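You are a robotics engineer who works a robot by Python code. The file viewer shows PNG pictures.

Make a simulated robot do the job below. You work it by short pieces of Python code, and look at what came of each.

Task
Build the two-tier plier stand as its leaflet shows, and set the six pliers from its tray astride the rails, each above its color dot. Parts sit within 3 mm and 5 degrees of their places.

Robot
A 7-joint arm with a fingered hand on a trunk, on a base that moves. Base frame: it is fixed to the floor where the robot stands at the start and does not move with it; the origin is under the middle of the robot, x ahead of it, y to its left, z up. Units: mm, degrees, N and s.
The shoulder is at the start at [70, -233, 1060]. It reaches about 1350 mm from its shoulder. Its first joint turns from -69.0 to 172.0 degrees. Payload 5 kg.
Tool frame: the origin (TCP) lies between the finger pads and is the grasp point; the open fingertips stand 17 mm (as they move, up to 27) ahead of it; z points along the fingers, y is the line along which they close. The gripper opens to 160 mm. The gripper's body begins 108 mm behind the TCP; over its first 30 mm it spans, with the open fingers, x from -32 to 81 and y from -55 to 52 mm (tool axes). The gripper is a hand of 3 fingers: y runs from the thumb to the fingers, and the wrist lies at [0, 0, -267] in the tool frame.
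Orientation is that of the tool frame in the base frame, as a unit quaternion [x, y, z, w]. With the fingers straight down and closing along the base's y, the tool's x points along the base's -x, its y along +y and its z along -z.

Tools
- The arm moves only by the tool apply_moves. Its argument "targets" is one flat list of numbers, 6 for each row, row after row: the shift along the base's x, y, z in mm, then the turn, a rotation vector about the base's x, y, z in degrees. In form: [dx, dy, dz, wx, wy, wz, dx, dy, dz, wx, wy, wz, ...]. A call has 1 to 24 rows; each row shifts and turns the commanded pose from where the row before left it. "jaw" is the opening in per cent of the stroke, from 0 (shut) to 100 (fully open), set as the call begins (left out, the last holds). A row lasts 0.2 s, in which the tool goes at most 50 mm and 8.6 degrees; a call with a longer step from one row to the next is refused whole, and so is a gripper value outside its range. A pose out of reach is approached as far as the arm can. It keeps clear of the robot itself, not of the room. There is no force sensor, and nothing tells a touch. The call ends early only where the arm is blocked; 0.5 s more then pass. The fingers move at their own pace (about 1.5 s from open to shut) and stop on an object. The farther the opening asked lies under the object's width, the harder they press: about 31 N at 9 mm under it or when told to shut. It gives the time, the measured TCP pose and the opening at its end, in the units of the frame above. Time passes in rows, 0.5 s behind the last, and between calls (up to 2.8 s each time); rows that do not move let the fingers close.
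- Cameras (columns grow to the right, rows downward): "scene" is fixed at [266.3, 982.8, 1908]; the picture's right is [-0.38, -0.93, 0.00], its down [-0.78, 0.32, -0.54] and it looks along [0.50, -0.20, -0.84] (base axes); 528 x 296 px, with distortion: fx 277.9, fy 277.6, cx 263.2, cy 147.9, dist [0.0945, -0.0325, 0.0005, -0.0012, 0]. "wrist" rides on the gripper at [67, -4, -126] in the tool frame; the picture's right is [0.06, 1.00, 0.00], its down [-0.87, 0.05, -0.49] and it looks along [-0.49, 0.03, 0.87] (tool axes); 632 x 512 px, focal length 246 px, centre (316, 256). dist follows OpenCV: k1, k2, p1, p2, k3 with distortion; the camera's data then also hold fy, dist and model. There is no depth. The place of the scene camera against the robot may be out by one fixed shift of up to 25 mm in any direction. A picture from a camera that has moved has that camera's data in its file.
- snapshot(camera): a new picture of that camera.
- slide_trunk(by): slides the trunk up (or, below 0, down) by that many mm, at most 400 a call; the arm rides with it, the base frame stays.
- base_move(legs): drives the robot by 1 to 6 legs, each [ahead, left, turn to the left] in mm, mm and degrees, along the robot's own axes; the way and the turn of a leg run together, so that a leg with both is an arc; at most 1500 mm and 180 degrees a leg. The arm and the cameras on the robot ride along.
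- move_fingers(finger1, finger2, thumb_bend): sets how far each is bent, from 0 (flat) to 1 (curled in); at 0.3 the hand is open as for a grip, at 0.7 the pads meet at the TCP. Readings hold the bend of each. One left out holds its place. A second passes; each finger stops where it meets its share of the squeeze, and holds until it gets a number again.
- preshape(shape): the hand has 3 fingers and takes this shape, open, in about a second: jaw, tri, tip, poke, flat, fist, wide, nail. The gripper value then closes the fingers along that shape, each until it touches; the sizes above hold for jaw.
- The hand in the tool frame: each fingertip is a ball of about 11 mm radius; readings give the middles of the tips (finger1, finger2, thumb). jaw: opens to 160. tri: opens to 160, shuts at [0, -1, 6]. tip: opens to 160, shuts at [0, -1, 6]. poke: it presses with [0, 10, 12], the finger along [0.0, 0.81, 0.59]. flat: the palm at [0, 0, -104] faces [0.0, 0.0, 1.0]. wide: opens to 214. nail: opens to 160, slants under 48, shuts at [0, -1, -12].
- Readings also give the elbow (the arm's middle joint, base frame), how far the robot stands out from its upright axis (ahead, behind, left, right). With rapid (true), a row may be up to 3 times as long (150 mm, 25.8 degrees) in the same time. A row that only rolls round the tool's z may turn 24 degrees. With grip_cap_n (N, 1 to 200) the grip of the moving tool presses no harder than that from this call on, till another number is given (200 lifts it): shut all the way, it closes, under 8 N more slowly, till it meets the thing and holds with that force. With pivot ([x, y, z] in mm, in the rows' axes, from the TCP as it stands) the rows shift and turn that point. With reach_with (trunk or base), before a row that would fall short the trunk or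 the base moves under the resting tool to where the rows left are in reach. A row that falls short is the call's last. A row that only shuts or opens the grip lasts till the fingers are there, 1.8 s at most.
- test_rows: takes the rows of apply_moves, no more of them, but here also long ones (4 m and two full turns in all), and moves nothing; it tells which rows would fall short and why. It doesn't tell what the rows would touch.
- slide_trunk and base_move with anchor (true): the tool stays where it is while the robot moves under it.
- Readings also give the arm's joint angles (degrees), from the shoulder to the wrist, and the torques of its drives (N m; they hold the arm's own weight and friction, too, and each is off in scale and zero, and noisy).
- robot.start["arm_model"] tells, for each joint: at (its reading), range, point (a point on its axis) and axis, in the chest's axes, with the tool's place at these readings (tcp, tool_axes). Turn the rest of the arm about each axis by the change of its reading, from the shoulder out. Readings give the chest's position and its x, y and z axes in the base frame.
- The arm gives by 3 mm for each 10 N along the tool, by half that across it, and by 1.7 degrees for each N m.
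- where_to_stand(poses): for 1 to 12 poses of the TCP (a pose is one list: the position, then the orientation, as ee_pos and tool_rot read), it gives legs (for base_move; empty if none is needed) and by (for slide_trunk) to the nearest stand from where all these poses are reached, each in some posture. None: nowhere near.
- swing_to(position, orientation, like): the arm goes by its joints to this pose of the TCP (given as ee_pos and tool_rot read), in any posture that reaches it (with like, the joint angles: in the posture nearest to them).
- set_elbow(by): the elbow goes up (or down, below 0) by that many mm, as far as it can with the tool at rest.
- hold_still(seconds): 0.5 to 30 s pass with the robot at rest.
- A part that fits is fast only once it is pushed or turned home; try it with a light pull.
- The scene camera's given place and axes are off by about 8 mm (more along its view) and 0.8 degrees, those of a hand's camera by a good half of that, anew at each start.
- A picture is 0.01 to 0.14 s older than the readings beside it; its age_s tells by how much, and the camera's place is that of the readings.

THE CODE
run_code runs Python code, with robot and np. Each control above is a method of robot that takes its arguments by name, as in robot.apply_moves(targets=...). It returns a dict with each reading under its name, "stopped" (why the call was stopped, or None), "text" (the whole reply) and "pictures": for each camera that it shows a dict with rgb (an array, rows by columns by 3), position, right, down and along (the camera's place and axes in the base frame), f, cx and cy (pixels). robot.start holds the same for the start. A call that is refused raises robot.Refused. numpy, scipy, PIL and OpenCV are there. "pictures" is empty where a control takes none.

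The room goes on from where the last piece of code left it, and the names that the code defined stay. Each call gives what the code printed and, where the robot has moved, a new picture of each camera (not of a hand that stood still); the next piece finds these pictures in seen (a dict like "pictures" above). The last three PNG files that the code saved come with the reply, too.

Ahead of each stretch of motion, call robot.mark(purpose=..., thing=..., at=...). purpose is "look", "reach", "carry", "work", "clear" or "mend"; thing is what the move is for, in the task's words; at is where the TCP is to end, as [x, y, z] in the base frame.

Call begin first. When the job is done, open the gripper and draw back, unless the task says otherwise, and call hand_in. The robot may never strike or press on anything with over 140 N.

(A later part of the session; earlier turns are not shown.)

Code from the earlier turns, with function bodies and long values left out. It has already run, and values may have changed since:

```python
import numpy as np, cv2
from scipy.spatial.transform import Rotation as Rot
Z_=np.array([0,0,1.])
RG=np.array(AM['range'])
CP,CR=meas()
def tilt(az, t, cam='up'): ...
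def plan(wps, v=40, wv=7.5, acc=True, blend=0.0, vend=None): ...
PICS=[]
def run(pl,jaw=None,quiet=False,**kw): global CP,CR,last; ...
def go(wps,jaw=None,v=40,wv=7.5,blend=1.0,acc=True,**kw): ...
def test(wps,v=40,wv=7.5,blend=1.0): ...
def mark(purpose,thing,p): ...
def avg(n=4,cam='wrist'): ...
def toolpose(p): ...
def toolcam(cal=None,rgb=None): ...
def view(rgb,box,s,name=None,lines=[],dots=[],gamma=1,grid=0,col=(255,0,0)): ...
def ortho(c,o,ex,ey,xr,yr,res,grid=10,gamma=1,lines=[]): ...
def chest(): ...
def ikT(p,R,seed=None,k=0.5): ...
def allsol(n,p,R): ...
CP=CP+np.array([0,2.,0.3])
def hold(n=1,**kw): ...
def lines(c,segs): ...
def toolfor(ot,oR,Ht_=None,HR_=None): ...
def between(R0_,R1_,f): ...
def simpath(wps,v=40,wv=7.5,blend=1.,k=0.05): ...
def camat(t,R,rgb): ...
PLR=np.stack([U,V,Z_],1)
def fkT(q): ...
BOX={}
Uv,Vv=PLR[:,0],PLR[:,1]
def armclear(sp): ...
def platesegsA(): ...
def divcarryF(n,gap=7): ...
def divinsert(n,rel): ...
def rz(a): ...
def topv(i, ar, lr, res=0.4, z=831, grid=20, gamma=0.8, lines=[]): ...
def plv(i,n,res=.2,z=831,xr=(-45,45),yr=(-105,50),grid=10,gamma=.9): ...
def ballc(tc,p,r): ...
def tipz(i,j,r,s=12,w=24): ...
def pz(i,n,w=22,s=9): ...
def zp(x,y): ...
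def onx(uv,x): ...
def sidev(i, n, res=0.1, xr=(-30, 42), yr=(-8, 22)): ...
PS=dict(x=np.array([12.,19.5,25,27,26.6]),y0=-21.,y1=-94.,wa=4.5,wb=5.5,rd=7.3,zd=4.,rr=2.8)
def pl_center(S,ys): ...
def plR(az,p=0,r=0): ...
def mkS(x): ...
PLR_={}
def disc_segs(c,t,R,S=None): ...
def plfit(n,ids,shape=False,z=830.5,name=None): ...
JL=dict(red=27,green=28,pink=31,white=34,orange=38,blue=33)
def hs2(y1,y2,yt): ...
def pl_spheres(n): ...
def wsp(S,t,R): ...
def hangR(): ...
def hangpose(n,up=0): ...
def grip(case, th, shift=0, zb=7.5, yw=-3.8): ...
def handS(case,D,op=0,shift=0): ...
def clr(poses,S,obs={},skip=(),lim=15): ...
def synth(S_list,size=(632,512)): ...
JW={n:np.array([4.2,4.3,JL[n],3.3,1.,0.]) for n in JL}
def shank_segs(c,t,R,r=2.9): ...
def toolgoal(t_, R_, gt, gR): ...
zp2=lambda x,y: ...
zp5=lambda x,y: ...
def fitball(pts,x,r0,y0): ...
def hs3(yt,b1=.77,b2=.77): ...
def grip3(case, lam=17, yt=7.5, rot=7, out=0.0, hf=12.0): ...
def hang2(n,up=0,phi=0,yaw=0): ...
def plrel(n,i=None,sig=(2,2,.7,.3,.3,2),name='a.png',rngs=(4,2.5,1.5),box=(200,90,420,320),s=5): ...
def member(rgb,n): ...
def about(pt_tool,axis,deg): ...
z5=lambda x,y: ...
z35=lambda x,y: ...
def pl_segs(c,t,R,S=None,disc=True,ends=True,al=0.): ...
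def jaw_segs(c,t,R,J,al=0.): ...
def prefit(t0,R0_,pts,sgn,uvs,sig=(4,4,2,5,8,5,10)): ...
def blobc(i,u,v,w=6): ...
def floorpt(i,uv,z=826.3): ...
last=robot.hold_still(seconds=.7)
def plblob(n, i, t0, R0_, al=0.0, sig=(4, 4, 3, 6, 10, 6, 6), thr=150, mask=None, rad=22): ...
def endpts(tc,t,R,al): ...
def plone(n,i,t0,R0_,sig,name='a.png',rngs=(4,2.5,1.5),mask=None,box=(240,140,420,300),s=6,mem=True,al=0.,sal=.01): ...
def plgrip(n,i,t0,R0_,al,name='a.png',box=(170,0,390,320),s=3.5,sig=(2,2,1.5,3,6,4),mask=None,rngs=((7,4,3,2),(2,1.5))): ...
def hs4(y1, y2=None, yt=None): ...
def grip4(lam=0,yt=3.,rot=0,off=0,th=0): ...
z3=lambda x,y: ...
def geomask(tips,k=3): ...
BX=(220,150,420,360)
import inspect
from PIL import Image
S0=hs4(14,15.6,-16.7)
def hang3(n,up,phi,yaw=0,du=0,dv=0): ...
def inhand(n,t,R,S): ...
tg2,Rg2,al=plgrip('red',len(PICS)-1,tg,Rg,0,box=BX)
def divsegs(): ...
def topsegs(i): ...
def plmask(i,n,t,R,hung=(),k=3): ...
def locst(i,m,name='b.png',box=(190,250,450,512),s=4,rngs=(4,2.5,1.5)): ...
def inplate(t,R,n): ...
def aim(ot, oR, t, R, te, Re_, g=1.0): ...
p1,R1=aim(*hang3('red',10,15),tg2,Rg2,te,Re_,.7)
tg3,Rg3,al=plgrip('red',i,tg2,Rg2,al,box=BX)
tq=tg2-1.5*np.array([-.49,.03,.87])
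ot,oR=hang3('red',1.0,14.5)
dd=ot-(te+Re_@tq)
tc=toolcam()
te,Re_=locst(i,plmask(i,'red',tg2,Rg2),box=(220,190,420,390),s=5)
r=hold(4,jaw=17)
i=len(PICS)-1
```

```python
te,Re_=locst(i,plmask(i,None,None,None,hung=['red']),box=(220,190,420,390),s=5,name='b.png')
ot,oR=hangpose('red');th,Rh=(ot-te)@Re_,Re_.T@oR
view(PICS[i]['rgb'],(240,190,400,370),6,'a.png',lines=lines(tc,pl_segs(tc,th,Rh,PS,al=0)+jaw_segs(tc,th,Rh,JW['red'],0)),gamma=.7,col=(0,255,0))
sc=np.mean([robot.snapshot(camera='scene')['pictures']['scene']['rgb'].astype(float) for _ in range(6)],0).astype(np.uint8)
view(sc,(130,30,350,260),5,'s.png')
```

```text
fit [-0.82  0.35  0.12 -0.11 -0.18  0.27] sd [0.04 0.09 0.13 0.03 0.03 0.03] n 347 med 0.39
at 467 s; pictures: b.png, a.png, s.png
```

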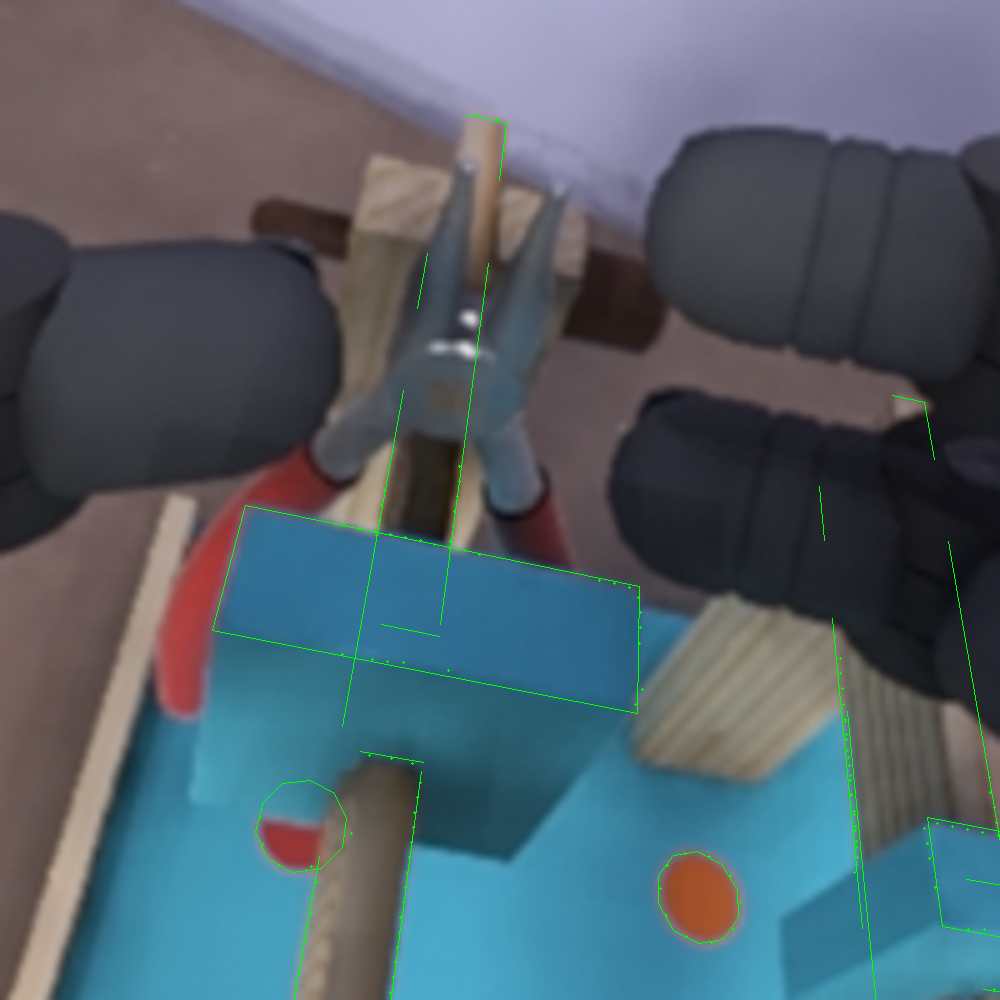

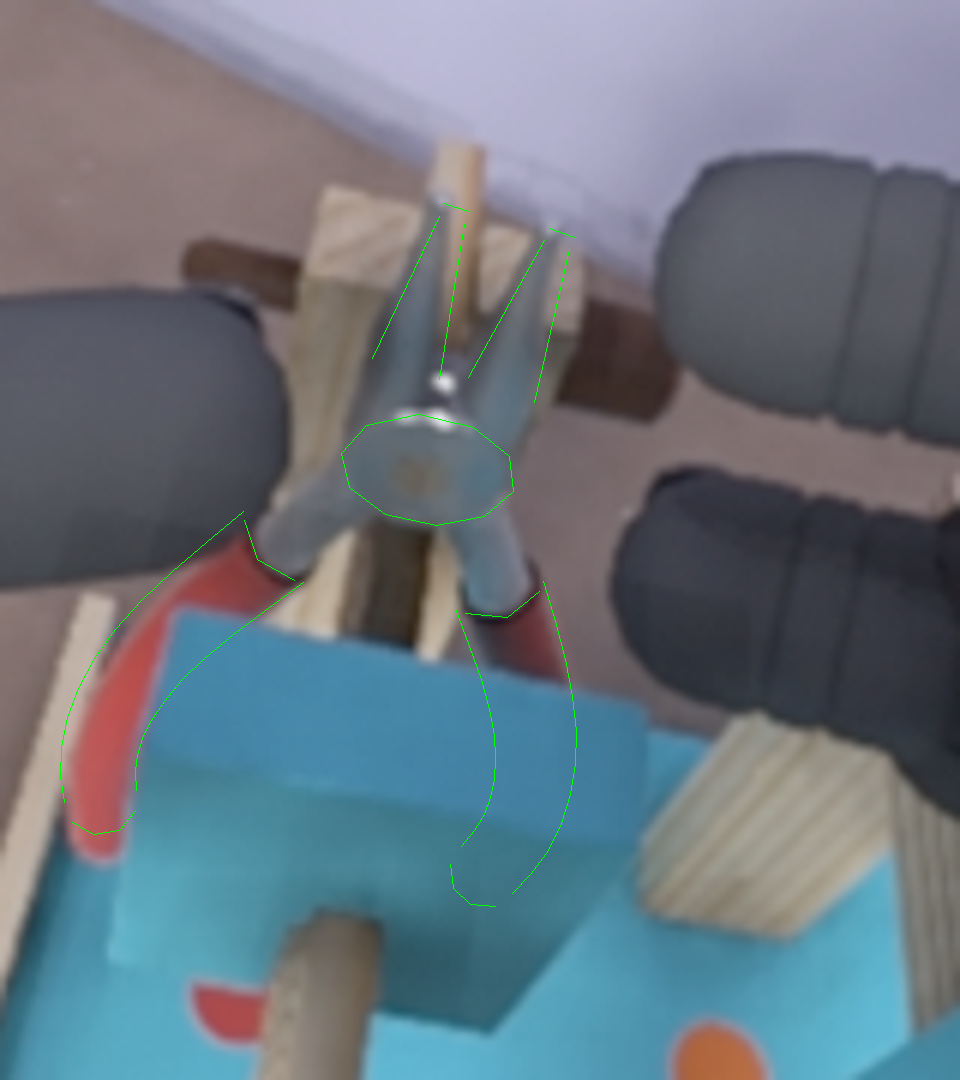

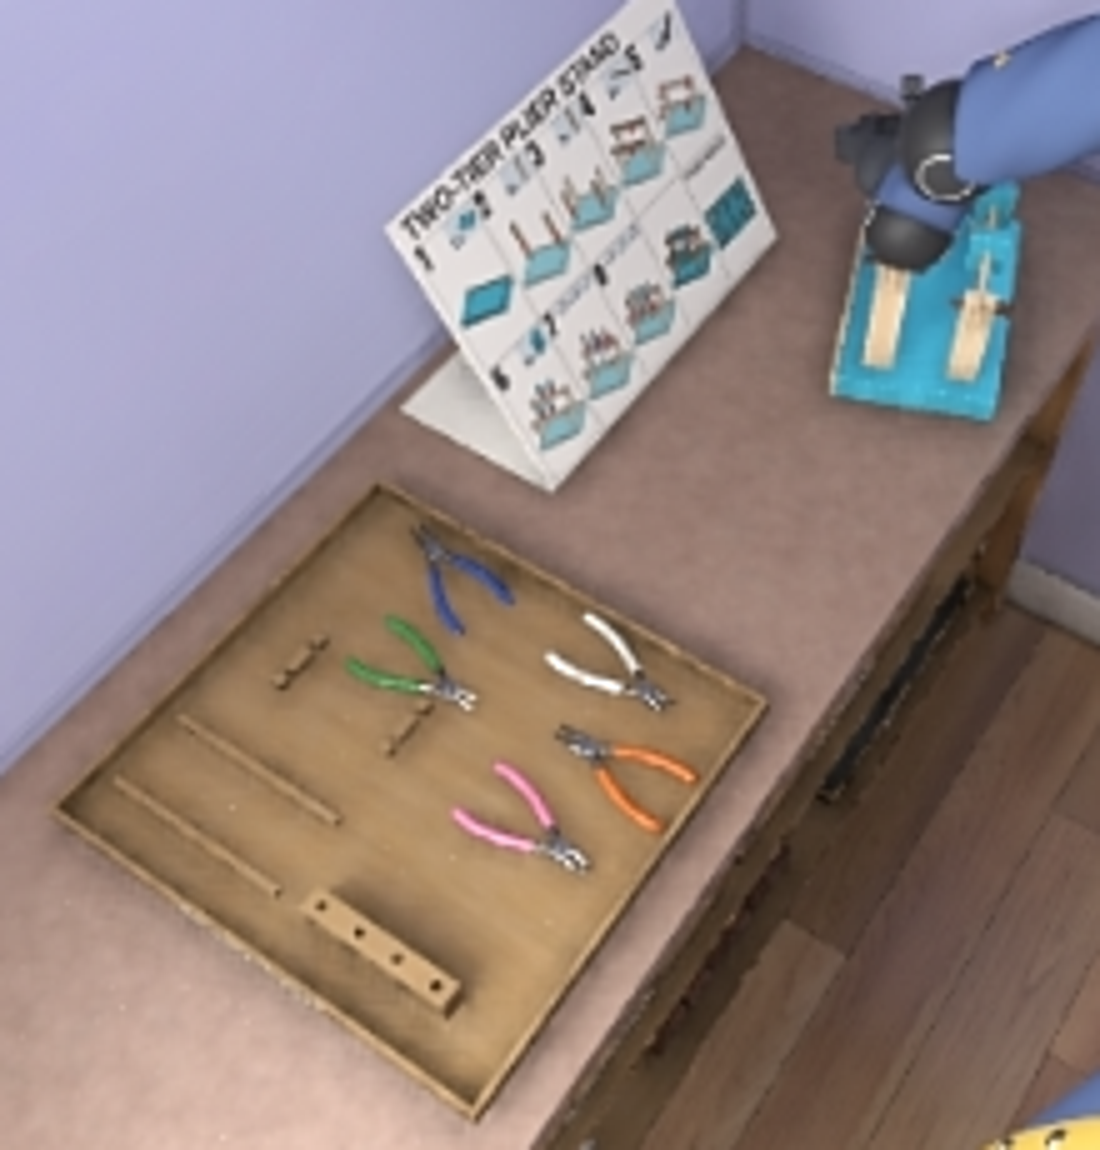

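```python
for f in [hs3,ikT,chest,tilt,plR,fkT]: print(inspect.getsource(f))
print(JL,JW,RG)
gt,gR=grip4(yt=2.5,rot=8,off=0)
for az in (0,15):
    p,R=toolfor(np.array([1385,208,830.5]),plR(az),gt,gR);print(p);allsol('blue%d'%az,p,R)
for n in ['white','orange','green','pink']:
    p,R=toolfor(*PLR_[n],gt,gR);allsol(n,p,R)
print(last['text'][-700:])
```

```text
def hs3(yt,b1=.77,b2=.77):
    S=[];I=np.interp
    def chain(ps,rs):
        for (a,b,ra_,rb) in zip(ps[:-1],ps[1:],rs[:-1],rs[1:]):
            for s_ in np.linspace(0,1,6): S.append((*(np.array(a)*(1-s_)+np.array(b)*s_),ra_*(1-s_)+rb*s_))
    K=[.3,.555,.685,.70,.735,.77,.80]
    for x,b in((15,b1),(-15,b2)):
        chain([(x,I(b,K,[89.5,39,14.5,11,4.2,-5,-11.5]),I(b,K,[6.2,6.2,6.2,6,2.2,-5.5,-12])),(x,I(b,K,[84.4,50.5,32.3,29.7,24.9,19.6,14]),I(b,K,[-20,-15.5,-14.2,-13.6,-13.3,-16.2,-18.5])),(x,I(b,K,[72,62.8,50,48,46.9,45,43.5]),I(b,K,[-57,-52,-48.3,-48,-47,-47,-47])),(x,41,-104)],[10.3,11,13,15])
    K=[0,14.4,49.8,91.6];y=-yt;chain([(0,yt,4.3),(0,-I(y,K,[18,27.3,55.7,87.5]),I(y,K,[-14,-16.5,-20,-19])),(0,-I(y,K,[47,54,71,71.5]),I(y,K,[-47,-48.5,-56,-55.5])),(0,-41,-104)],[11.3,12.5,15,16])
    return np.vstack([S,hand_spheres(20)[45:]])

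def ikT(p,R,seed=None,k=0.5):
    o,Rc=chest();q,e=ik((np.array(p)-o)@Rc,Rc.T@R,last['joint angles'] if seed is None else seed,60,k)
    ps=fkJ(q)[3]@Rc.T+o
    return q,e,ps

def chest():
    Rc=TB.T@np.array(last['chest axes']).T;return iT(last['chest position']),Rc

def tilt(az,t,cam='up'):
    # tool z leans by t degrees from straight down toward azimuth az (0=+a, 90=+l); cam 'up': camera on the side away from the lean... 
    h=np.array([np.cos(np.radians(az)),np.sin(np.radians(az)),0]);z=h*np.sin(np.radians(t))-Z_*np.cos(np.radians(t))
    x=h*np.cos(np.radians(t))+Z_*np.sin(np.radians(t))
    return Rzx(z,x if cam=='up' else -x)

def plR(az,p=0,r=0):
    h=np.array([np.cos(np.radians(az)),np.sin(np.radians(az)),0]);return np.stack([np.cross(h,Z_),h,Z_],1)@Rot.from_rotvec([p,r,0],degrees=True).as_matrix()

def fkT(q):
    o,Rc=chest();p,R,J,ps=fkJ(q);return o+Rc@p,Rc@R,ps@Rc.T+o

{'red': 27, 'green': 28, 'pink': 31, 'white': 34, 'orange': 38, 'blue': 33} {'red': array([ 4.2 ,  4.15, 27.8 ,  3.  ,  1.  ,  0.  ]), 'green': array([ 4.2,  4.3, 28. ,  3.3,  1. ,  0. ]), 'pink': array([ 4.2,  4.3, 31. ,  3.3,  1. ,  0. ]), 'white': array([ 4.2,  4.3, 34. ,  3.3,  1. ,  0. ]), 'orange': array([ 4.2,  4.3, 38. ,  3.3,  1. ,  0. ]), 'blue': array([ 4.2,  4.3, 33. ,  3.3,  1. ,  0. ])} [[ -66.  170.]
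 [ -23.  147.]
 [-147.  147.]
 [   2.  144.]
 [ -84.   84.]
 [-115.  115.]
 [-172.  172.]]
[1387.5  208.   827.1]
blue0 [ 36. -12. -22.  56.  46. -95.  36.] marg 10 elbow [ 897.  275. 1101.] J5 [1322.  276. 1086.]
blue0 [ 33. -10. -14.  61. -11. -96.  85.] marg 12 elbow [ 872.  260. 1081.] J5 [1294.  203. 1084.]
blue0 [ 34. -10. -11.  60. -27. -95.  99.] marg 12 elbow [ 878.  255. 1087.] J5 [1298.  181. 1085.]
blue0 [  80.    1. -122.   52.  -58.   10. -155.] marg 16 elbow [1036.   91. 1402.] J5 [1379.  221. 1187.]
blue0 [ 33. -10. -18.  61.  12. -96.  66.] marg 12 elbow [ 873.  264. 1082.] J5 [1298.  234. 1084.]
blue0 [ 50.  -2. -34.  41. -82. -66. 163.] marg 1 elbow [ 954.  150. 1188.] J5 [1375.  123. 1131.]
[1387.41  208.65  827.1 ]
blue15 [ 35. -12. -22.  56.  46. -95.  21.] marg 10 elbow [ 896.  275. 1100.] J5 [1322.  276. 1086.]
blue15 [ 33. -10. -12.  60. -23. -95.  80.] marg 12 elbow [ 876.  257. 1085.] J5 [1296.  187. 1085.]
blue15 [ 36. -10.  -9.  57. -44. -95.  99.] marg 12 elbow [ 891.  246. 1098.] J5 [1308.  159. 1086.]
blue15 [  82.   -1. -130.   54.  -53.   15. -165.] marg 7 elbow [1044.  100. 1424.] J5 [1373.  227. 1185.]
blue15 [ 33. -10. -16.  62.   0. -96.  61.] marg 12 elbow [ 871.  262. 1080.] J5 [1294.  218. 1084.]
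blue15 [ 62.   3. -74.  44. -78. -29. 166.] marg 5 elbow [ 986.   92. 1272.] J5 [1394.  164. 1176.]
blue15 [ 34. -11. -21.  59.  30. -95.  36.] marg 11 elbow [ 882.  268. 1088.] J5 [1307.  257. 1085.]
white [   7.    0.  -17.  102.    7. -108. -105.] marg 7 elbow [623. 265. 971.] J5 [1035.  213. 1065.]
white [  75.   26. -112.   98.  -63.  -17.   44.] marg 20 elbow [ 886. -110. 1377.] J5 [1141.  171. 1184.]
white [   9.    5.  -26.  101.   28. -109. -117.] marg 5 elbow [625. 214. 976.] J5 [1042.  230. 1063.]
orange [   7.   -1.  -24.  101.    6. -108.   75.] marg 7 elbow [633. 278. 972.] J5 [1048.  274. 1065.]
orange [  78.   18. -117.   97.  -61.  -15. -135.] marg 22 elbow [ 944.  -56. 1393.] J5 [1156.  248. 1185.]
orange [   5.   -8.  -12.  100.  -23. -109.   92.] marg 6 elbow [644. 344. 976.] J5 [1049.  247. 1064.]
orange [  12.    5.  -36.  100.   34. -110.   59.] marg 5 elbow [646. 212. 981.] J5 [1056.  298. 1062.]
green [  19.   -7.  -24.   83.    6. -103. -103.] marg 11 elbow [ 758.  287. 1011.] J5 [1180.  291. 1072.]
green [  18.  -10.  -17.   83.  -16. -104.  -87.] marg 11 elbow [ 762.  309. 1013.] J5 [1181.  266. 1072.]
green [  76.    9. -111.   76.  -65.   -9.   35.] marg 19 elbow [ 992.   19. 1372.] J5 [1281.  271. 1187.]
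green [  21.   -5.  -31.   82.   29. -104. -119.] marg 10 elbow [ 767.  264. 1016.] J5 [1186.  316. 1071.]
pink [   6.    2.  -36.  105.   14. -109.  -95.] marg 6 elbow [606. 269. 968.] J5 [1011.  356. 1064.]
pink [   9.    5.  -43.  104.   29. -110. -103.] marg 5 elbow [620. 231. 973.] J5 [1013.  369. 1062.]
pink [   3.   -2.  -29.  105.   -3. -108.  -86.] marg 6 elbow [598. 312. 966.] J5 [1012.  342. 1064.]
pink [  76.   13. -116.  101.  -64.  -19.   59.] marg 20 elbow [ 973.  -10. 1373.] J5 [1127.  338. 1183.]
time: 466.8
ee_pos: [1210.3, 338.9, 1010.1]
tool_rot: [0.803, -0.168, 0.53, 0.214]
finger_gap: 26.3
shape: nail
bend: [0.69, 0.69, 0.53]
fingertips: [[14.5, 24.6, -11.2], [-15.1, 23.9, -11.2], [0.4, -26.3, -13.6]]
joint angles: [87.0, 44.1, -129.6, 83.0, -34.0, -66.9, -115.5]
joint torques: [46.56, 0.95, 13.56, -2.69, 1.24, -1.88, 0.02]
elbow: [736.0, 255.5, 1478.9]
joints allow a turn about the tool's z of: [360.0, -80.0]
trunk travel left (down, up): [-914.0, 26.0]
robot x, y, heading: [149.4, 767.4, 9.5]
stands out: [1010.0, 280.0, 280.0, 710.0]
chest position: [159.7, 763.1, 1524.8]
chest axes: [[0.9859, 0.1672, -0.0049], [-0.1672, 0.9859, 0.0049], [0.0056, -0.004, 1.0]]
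at 467 s; pictures: none, as the robot has not moved
```

```python
HUNG=['red'];LY=['blue','white','orange','green','pink']
def OBS(skip=()):
    o={m:wsp(pl_spheres(m),*hangpose(m)) for m in HUNG if m not in skip};o.update({m:wsp(pl_spheres(m),*PLR_[m]) for m in LY if m not in skip});return o
def hsj(y):
    b=np.interp(y,[14.5,39,89.5],[.685,.555,.3]);S=hs3(-y-.5,b,b)
    N=[(x+dx,s_*(y-3.5),20.,1.) for x,s_ in((15,1),(-15,1),(0,-1)) for dx in(-5.3,0,5.3)]
    return np.vstack([S,N])
Rn=Rot.from_rotvec([3,0,0],degrees=True).as_matrix()@tilt(0,22)
f2=np.array([-15,44,6.]);print(Rn@np.array([0,-88,0]))
pn=np.array([1347,157.5,826.3+18.0])-Rn@f2
print(pn,clr([(pn,Rn)],hsj(44),OBS(),lim=20))
print(clr([(pn+np.array([0,s_,0]),Rn) for s_ in range(0,36,5)],hsj(44),OBS(['blue']),lim=20))
ph=pn+np.array([0,3,32])
p1=CP+hang2('red',0,5)[1][:,1]*55-Uv*8
wps=[(p1,CR),(p1+np.array([-10,110,55]),CR),(np.array([1250,90,1080]),between(CR,Rn,.7)),(ph+np.array([-15,0,70]),Rn),(ph,Rn)]
sp=simpath(wps);print(sp[::3].round());armclear(sp)
pl=plan(wps);print(clr(pl[:4],hs4(25),OBS(),lim=20));print(clr(pl[3:],hsj(44),OBS(),lim=60));test(wps)
```

```text
[ 0.   87.88  4.61]
[1358.66  200.85  857.77] {'blue': (1.1, 0, [-20, 40, 20]), 'twR': (2.7, 0, [-15, 46, 2]), 'table': (6.0, 0, [-20, 40, 20]), 'green': (9.5, 0, [-5, -40, 20])}
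{'twR': (2.7, 0, [-15, 46, 2]), 'green': (3.7, 2, [-5, -40, 20]), 'table': (6.0, 0, [-20, 40, 20])}
[[  87.   44. -128.   83.  -36.  -67. -115.    0.]
 [  84.   48. -111.   94.  -61.  -76. -104.    0.]
 [  69.   47.  -85.  102.  -84.  -79. -102.    0.]
 [  74.   44.  -89.  109.  -83.  -67. -106.    0.]
 [  75.   39.  -87.  111.  -81.  -55. -115.    0.]
 [  72.   34.  -84.  106.  -74.  -44. -130.    0.]
 [  69.   27.  -85.   92.  -64.  -32. -148.    0.]
 [  67.   23.  -90.   83.  -55.  -28. -156.    0.]]
arm min l [-227. -176. -173. -221.] min z [1313. 1207. 1116. 1086.] margin 0.0 end [  67.   23.  -90.   83.  -55.  -28. -156.    0.]
{'DBR': (8.9, 0, [-15, 25, -12]), 'red': (9.6, 0, [-5, -18, 0]), 'DBL': (18.6, 0, [-20, -21, -119])}
{'blue': (25.7, 19, [-20, 40, 20]), 'twR': (27.9, 19, [-20, 40, 20]), 'green': (36.3, 19, [-5, -40, 20]), 'table': (38.0, 19, [-20, 40, 20])}
22 every row is in reach
fingertips at the last pose, as now bent (base frame): [[1024.0, 922.0, 906.0], [1001.0, 907.0, 894.0], [984.0, 956.0, 904.0]]
at 467 s; pictures: scene, wrist
```

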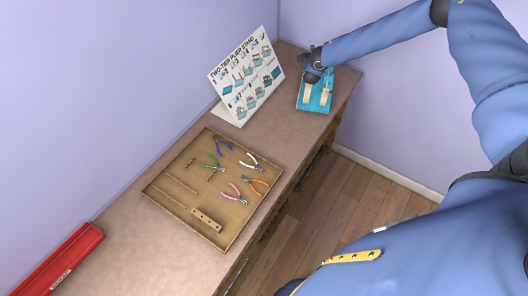

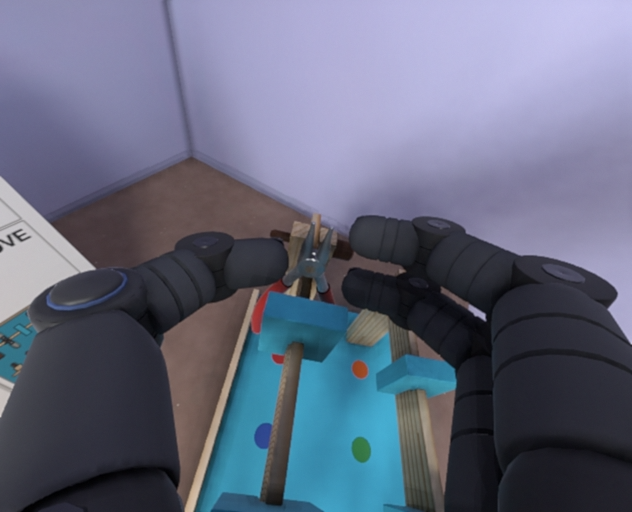

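```python
wps=[(p1,CR),(p1+np.array([0,110,55]),between(CR,Rn,.28)),(np.array([1255,80,1070]),between(CR,Rn,.78)),(ph+np.array([-15,0,70]),Rn),(ph,Rn)]
sp=simpath(wps);armclear(sp)
pl=plan(wps)
for y in (30,37,44): print(y,clr([(CP,CR)]+pl[:6],hsj(y),OBS(),lim=20))
print(clr(pl[3:],hsj(44),OBS(),lim=60),len(pl))
mark('reach','blue pliers',pn)
r=go(wps,jaw=41)
print(r['fingertips'],r['bend'])
avg();i=len(PICS)-1
t_,R_=plrel('blue',box=(200,100,500,400),s=3.5,rngs=(6,4,2.5,1.5),sig=(3,3,1.2,.3,.3,2))
```

```text
arm min l [-241. -176. -173. -221.] min z [1435. 1207. 1116. 1086.] margin 19.0 end [  83.   19. -117.   85.  -42.  -17. -142.    0.]
30 {'DBL': (4.2, 0, [-20, -21, -119]), 'pbR': (6.0, 0, [-15, 26, 20]), 'red': (11.3, 0, [-15, 30, 6]), 'bR': (12.2, 0, [-10, 26, 20]), 'DBR': (12.4, 0, [0, -40, -18]), 'rB': (17.8, 0, [0, -30, 4])}
37 {'DBL': (4.2, 0, [-20, -21, -119]), 'pbR': (7.2, 0, [-15, 34, 20]), 'red': (17.0, 0, [0, -38, 4]), 'DBR': (17.1, 0, [0, -46, -19]), 'bR': (18.6, 0, [-10, 34, 20])}
44 {'DBL': (4.2, 0, [-20, -21, -119]), 'pbR': (12.3, 0, [-15, 40, 20])}
{'blue': (25.7, 19, [-20, 40, 20]), 'twR': (27.9, 19, [-20, 40, 20]), 'green': (36.3, 19, [-5, -40, 20]), 'table': (38.0, 19, [-20, 40, 20]), 'red': (57.3, 0, [-20, 40, 20])} 23
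t 472.3 pos [1357.35  201.96  889.5 ] err [-1.31 -1.9  -0.27] rot err [-0.34 -0.09  0.16] gap 65.4 q [82.4, 19.8, -115.8, 85.8, -42.1, -17.7, -142.2] stopped None
[[14.5, 43.0, 1.2], [-15.9, 42.8, 1.4], [-0.6, -45.3, 0.4]] [0.54, 0.54, 0.47]
pic 197
pic 198
d [-0.02 -0.81 -0.25  0.06 -0.1  -0.18 -0.21] hinge -0.0 n [90, 9] ends [-0.   0.9]
plier at [1376.12  172.32  830.25] az -21.0 | f1 [14.8  0.4 61.8] f2 [ 24.2 -26.1  50.2] thumb [-62.5 -44.9  61.2]
at 472 s; pictures: scene, wrist, a.png
```

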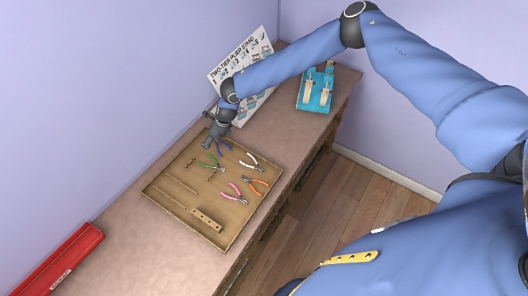

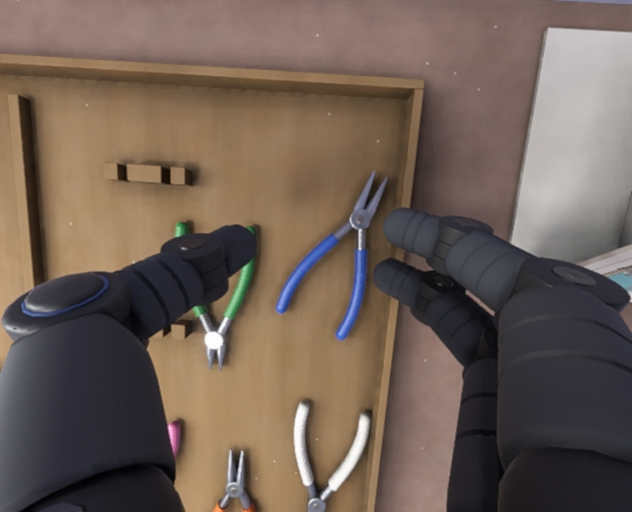

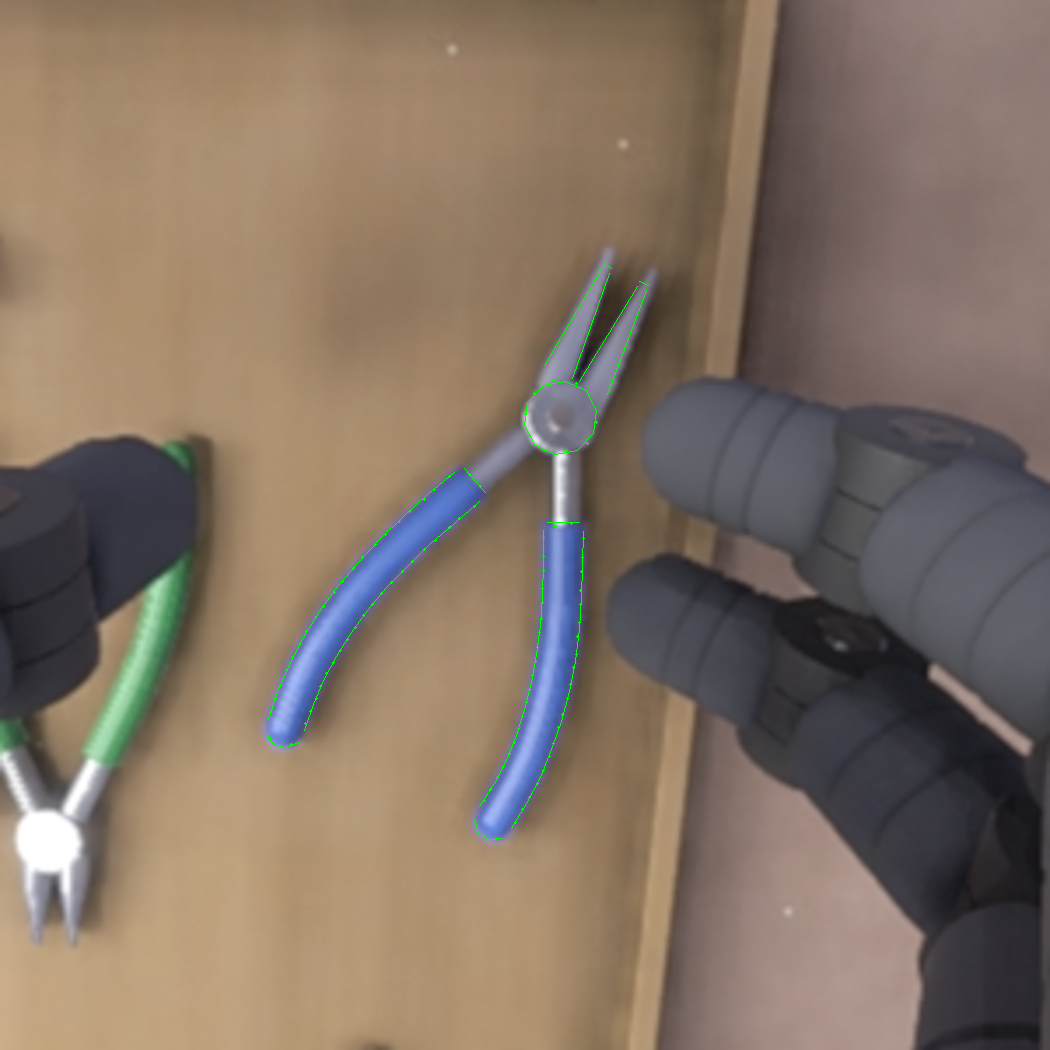

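```python
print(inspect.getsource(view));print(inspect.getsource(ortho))
c_=camat(*toolpose(PICS[i]),PICS[i]['rgb']);tc=toolcam()
L=[((a,l,841.5),(a+20,l,841.5)) for a in range(1200,1460,20) for l in(138,144)]+[((a,144,826.3),(a+20,144,826.3)) for a in range(1200,1460,20)]
view(PICS[i]['rgb'],(320,120,520,400),5,'a.png',lines=lines(c_,[(np.array(a,float),np.array(b,float)) for a,b in L]),gamma=.7,col=(0,255,0))
def rayx(u,v,x):
    d_=tc['along']+tc['right']*(u-tc['cx'])/tc['f']+tc['down']*(v-tc['cy'])/tc['f'];return tc['position']+d_*(x-tc['position'][0])/d_[0]
print(rayx(466,223.5,26),rayx(437,281,-4),rayx(198,242,12.5))
for n in ['green','white']: plrel(n,i,name=None)
```

```text
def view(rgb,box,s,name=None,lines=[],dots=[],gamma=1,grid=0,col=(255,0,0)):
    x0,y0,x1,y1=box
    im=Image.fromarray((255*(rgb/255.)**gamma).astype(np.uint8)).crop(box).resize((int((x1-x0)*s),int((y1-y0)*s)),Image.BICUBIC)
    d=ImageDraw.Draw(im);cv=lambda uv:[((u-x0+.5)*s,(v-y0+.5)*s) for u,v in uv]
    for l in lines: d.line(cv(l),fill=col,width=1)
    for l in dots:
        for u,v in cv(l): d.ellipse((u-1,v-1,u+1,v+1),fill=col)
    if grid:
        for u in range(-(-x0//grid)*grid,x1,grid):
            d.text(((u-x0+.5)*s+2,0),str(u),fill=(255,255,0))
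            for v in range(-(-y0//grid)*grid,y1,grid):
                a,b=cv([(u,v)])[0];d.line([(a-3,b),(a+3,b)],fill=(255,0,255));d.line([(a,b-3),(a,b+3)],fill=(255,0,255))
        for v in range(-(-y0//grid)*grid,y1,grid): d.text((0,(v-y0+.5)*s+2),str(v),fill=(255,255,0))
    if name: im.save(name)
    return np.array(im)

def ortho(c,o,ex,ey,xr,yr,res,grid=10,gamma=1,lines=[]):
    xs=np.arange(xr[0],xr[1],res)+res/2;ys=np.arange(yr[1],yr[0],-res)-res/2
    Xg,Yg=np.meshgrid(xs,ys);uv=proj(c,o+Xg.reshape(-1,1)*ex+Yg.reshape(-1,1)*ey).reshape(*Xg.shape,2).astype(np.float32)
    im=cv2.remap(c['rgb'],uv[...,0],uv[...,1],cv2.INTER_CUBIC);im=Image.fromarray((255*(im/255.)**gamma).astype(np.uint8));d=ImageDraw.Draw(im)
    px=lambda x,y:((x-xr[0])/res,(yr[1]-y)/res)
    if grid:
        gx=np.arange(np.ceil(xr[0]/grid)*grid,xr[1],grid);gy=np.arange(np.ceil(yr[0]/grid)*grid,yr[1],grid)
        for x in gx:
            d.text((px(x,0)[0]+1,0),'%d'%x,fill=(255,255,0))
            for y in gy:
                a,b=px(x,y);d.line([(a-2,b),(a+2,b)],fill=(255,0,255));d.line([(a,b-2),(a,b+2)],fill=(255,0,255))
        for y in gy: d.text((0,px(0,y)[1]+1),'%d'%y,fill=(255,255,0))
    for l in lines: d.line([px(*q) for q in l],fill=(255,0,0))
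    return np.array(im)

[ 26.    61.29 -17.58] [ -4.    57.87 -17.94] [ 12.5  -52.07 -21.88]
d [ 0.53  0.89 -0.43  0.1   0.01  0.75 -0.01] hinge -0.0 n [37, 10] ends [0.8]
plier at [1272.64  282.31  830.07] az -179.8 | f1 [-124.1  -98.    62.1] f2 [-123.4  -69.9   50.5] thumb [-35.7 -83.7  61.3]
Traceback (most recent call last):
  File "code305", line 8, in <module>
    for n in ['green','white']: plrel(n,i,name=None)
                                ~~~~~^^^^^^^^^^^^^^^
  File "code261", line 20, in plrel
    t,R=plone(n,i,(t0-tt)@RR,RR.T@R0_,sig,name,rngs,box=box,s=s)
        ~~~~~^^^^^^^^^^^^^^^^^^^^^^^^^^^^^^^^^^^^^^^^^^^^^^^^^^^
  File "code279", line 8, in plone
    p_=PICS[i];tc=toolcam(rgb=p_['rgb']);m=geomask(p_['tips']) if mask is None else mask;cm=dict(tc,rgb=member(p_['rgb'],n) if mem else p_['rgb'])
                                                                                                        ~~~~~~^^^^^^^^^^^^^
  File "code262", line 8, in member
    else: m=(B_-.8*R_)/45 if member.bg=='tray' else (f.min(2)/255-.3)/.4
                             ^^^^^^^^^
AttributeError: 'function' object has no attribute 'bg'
at 472 s; pictures: a.png
```

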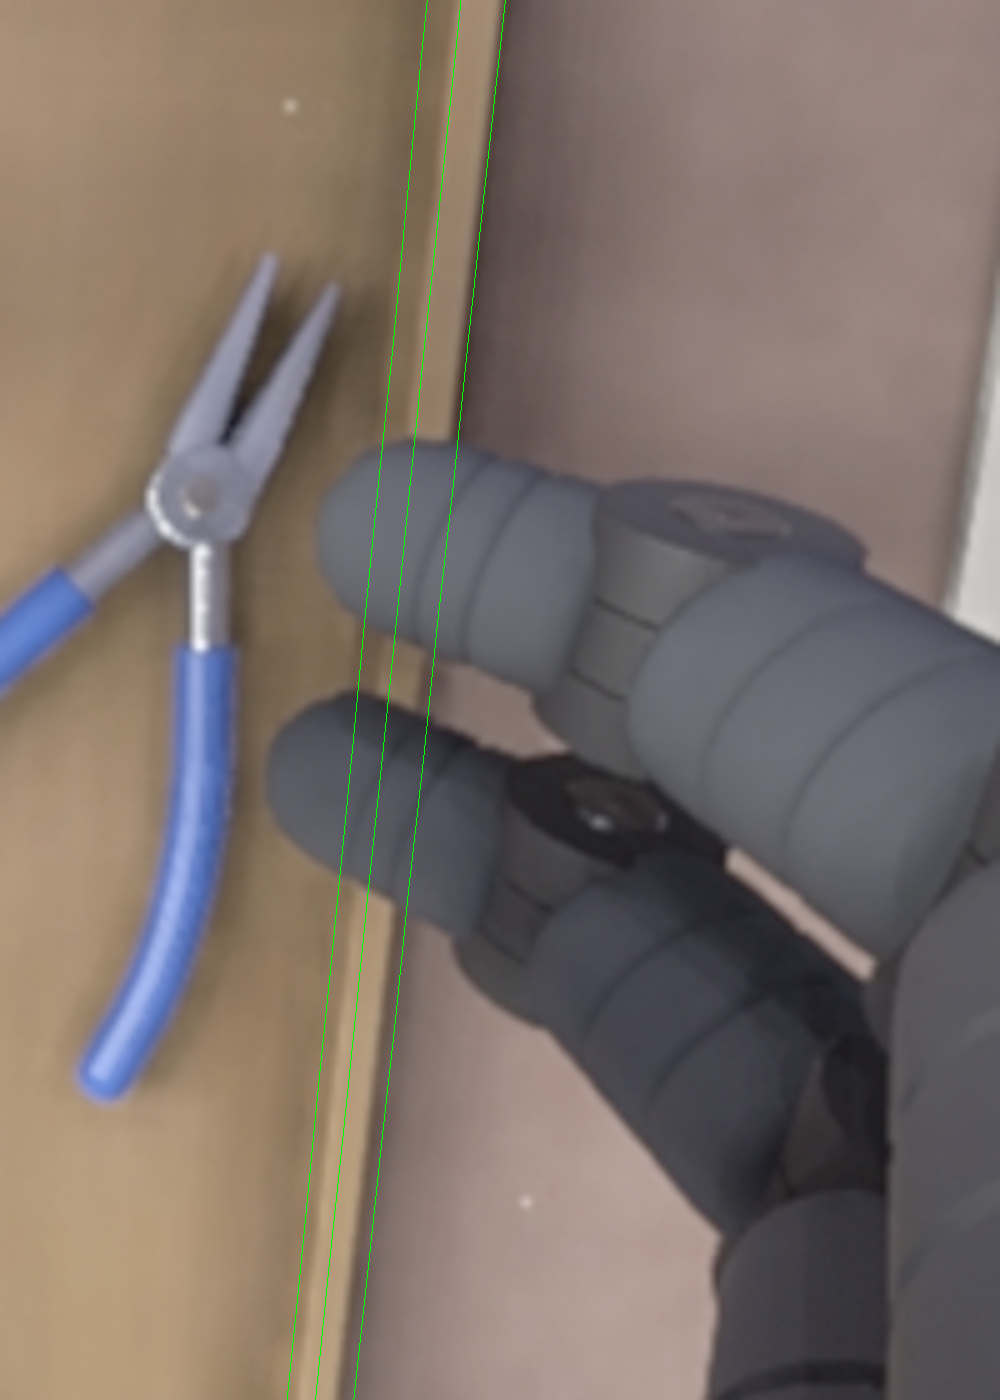

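```python
member.bg='tray'
try: plrel('white',i,name=None)
except Exception as e: print(e)
tt,RR=toolpose(PICS[i]);w2=tt+RR@np.array([-15.3,43,1.3]);print(w2)
dd=np.array([1347,159.8,830.25+13.7])-w2;print(dd)
mark('work','blue pliers (slide off the tray wall)',CP+dd+np.array([0,34,0]))
pl=plan([(CP+dd,CR)],v=9,blend=0);CP0=CP.copy();CP=CP+dd;pl2=plan([(CP+np.array([0,34,0]),CR)],v=7,blend=0);CP=CP0
r=run(pl+[pl[-1]]+pl2)
print(r['fingertips'],r['joint torques'])
avg();i=len(PICS)-1
Image.fromarray(topv(i) if False else PICS[i]['rgb']).resize((1264,1024),Image.BICUBIC).save('a.png')
```

```text
d [-0.98  1.65 -2.11 -0.42  0.24  0.55  0.07] hinge 0.0 n [74, 6] ends [1.6 2.5]
plier at [1122.25  189.72  828.39] az 173.9 | f1 [  -4.7 -251.3   61.8] f2 [  -7.  -223.2   50.4] thumb [  81.7 -227.3   61.6]
[1343.56  158.95  880.74]
[  3.44   0.85 -36.79]
t 475.4 pos [1360.51  236.83  854.  ] err [-1.59 -1.87  1.02] rot err [-0.34 -0.09  0.16] gap 65.5 q [79.5, 16.4, -116.1, 83.0, -40.9, -19.3, -141.8] stopped None
[[14.5, 43.0, 1.2], [-15.2, 43.4, 2.3], [-0.6, -45.3, 0.4]] [51.27, -1.53, 14.86, 0.83, 1.5, -0.73, 0.23]
pic 199
at 475 s; pictures: scene, wrist, a.png
```

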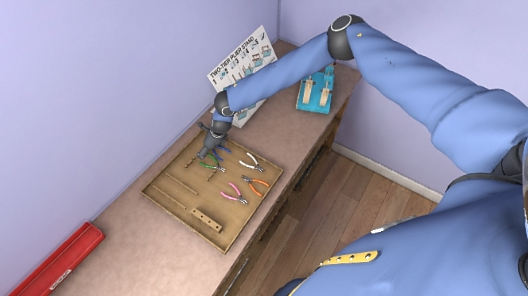

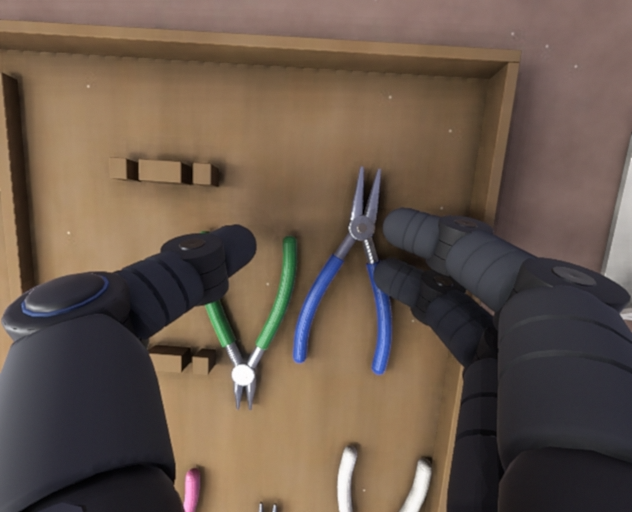

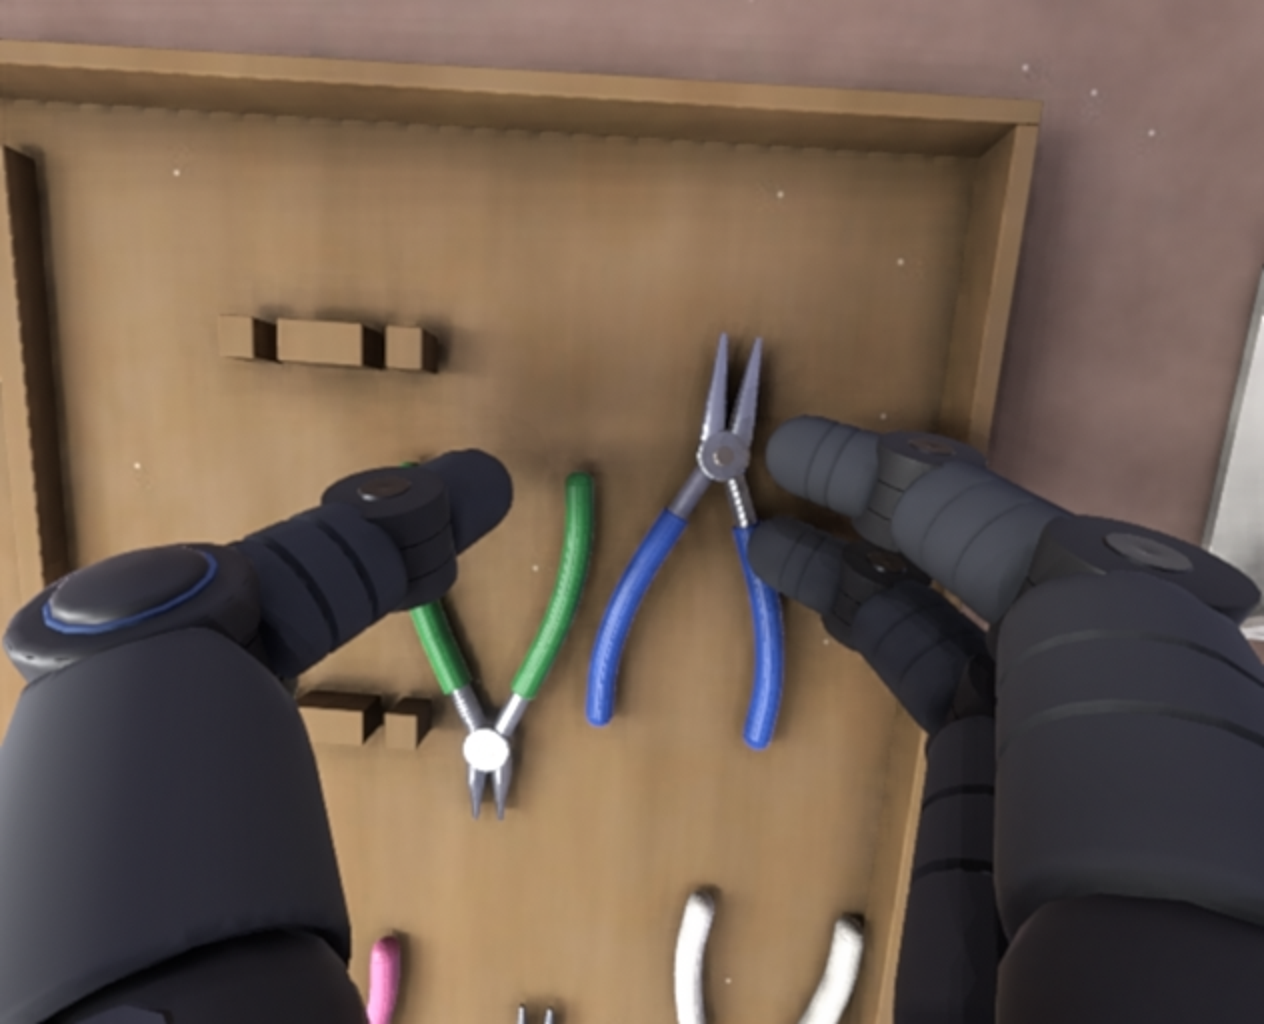

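```python
JL['blue']=36;JW['blue'][2]=36;BOX['twR'][0][1]+=1.2
PLR_['white']=(np.array([1123.5,190.5,830.5]),plR(173.5))
PLR_['blue']=(np.array([1374,210,830.5]),plR(0))
t_,R_=plrel('blue',i,box=(230,130,450,400),s=4,rngs=(8,5,2.5,1.5),sig=(4,4,1.,.3,.3,4))
t_,R_=plrel('blue',i,box=(230,130,450,400),s=4)
plrel('green',i,name=None)
for rot in(5,8,10):
  for yt in(2,4):
    gt,gR=grip4(yt=yt,rot=rot,off=-.5);p,R=toolfor(*PLR_['blue'],gt,gR)
    print(rot,yt,gt.round(1),((np.array([[15,22.5,-12],[-15,22.5,-12],[0,-23.2,-13.3]])-gt)@gR).round(1).tolist(),clr([(p,R)],hs4(22.5),OBS(),lim=8))
```

```text
d [-2.34 -0.75  0.45 -0.02  0.01  2.33 -0.01] hinge 0.0 n [24, 16] ends []
plier at [1373.25  212.34  830.95] az 2.3 | f1 [18.1  0.5 25.4] f2 [ 16.9 -26.6  13.2] thumb [-70.8 -10.5  24.5]
d [ 0.01 -0.01  0.32 -0.02  0.01  0.02 -0.01] hinge -0.0 n [24, 16] ends []
plier at [1373.24  212.33  830.82] az 2.3 | f1 [18.1  0.4 25.5] f2 [ 16.9 -26.6  13.3] thumb [-70.9 -10.5  24.6]
d [ 0.48  0.54 -0.02  0.2   0.06 -0.3   0.04] hinge 0.0 n [85, 14] ends [1.1]
plier at [1272.09  282.79  830.48] az 179.9 | f1 [ -88.3 -102.5   26.1] f2 [-88.3 -75.4  13.8] thumb [  0.1 -87.7  25.3]
5 2 [-2.  -0.7 -3.4] [[21.6, 18.9, 8.6], [24.2, -10.9, 8.6], [-22.6, 0.0, 9.9]] {'blue': (2.5, 0, [-20, 15, 0]), 'green': (3.6, 0, [0, -41, -21]), 'table': (3.9, 0, [20, 15, 0])}
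5 4 [-4.  -0.8 -3.4] [[21.6, 20.9, 8.6], [24.2, -8.9, 8.6], [-22.6, 2.0, 9.9]] {'table': (3.9, 0, [20, 15, 0]), 'blue': (3.9, 0, [-20, 15, 0]), 'green': (4.5, 0, [0, -41, -21])}
8 2 [-2.  -0.8 -3.4] [[20.7, 20.1, 8.6], [24.9, -9.7, 8.6], [-22.5, -1.2, 9.9]] {'green': (2.8, 0, [0, -41, -21]), 'blue': (3.7, 0, [-20, 15, 0]), 'table': (3.9, 0, [20, 15, 0]), 'twR': (7.7, 0, [-15, 51, -28])}
8 4 [-4.  -1.1 -3.4] [[20.7, 22.1, 8.6], [24.9, -7.7, 8.6], [-22.5, 0.8, 9.9]] {'green': (3.6, 0, [0, -41, -21]), 'table': (3.9, 0, [20, 15, 0]), 'blue': (5.1, 0, [-20, 15, 0]), 'twR': (7.8, 0, [-15, 51, -28])}
10 2 [-2.  -0.8 -3.4] [[20.0, 20.8, 8.6], [25.3, -8.8, 8.6], [-22.4, -1.9, 9.9]] {'green': (2.5, 0, [0, -41, -21]), 'table': (3.9, 0, [20, 15, 0]), 'blue': (4.5, 0, [-20, 15, 0]), 'twR': (7.6, 0, [-15, 51, -28])}
10 4 [-3.9 -1.2 -3.4] [[20.0, 22.8, 8.6], [25.3, -6.8, 8.6], [-22.4, 0.1, 9.9]] {'green': (3.1, 0, [0, -41, -21]), 'table': (3.9, 0, [20, 15, 0]), 'blue': (5.1, 0, [20, 15, 0]), 'twR': (7.7, 0, [-15, 51, -28])}
at 475 s; pictures: a.png
```

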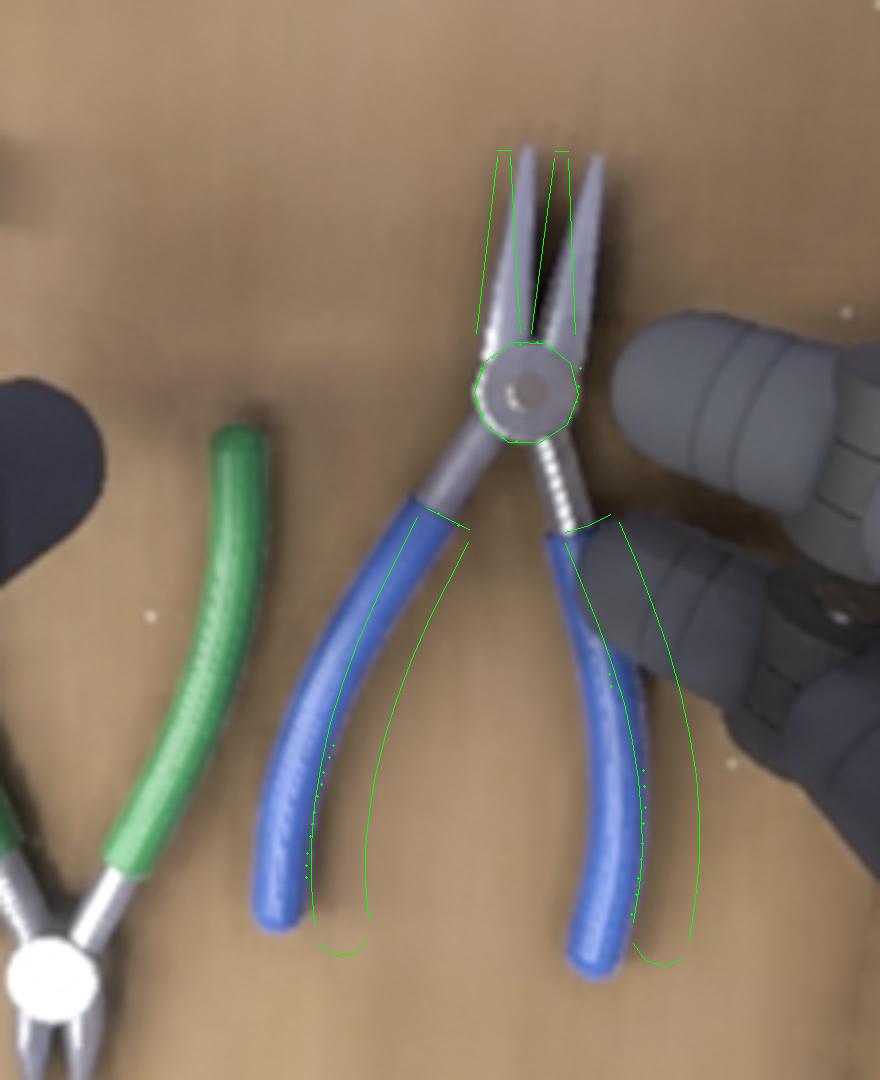

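```python
PLR_['blue']=(np.array([1373.3,212.3,830.5]),plR(-4.3))
t_,R_=plrel('blue',i,box=(230,130,450,400),s=4)
for rot,yt in((8,4),(9,4.5)):
    gt,gR=grip4(yt=yt,rot=rot,off=-1);p,R=toolfor(*PLR_['blue'],gt,gR)
    print(rot,yt,clr([(p,R)],hs4(22.5),OBS(),lim=10))
dp,dR=toolgoal(t_,R_,gt,gR);pg,Rg_=CP+dp,dR@CR;print(pg,dp)
ph=pg+Z_*12
wps=[(CP+np.array([0,-5,14]),between(CR,Rg_,.1)),(ph+Z_*26,Rg_),(ph,Rg_)]
pl=plan(wps,v=12,wv=5);print(len(pl));armclear(simpath(wps))
for k in range(len(pl)): print(k,pl[k][0].round(),clr([pl[k]],hsj(43),OBS(),lim=12))
```

```text
d [ 0.04 -0.07  0.25  0.03 -0.11 -0.37 -0.23] hinge -0.0 n [106, 16] ends [0.4 1.4]
plier at [1373.23  212.26  830.75] az -4.7 | f1 [17.8  2.7 25.5] f2 [ 20.  -24.4  13.4] thumb [-69.1 -19.   24.9]
8 4 {'table': (3.8, 0, [-5, -15, 0]), 'blue': (5.1, 0, [0, -23, -13]), 'green': (6.0, 0, [0, -41, -21]), 'twR': (7.9, 0, [-15, 51, -28])}
9 4.5 {'table': (3.8, 0, [-5, -15, 0]), 'blue': (5.1, 0, [0, -23, -13]), 'green': (5.9, 0, [0, -41, -21]), 'twR': (7.7, 0, [-15, 51, -28])}
[1379.47  212.18  826.35] [ 17.38 -26.52 -26.62]
10
arm min l [-35. 197. 211. 212.] min z [1410. 1198. 1105. 1050.] margin 22.0 end [  80.    2. -120.   56.  -59.    8. -150.    0.]
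0 [1362.  237.  857.] {'blue': (-2.0, 0, [-20, 40, 20]), 'table': (5.5, 0, [-20, 40, 20])}
1 [1362.  234.  865.] {'blue': (3.5, 0, [-20, 40, 20])}
2 [1365.  230.  867.] {'blue': (9.0, 0, [-20, 40, 20])}
3 [1369.  225.  866.] {}
4 [1373.  220.  865.] {'green': (11.6, 0, [-5, -40, 20])}
5 [1377.  216.  865.] {'green': (11.4, 0, [-5, -40, 20])}
6 [1379.  212.  862.] {'green': (10.6, 0, [-5, -40, 20])}
7 [1379.  212.  851.] {'green': (5.5, 0, [-5, -40, 20]), 'table': (7.6, 0, [20, 40, 20])}
8 [1379.  212.  843.] {'table': (-1.0, 0, [20, 40, 20]), 'green': (1.1, 0, [0, -44, 4]), 'twR': (8.0, 0, [-15, 49, -7])}
9 [1379.  212.  838.] {'table': (-5.3, 0, [20, 40, 20]), 'green': (-0.5, 0, [0, -44, 4]), 'twR': (6.1, 0, [-15, 51, -11])}
at 475 s; pictures: a.png
```

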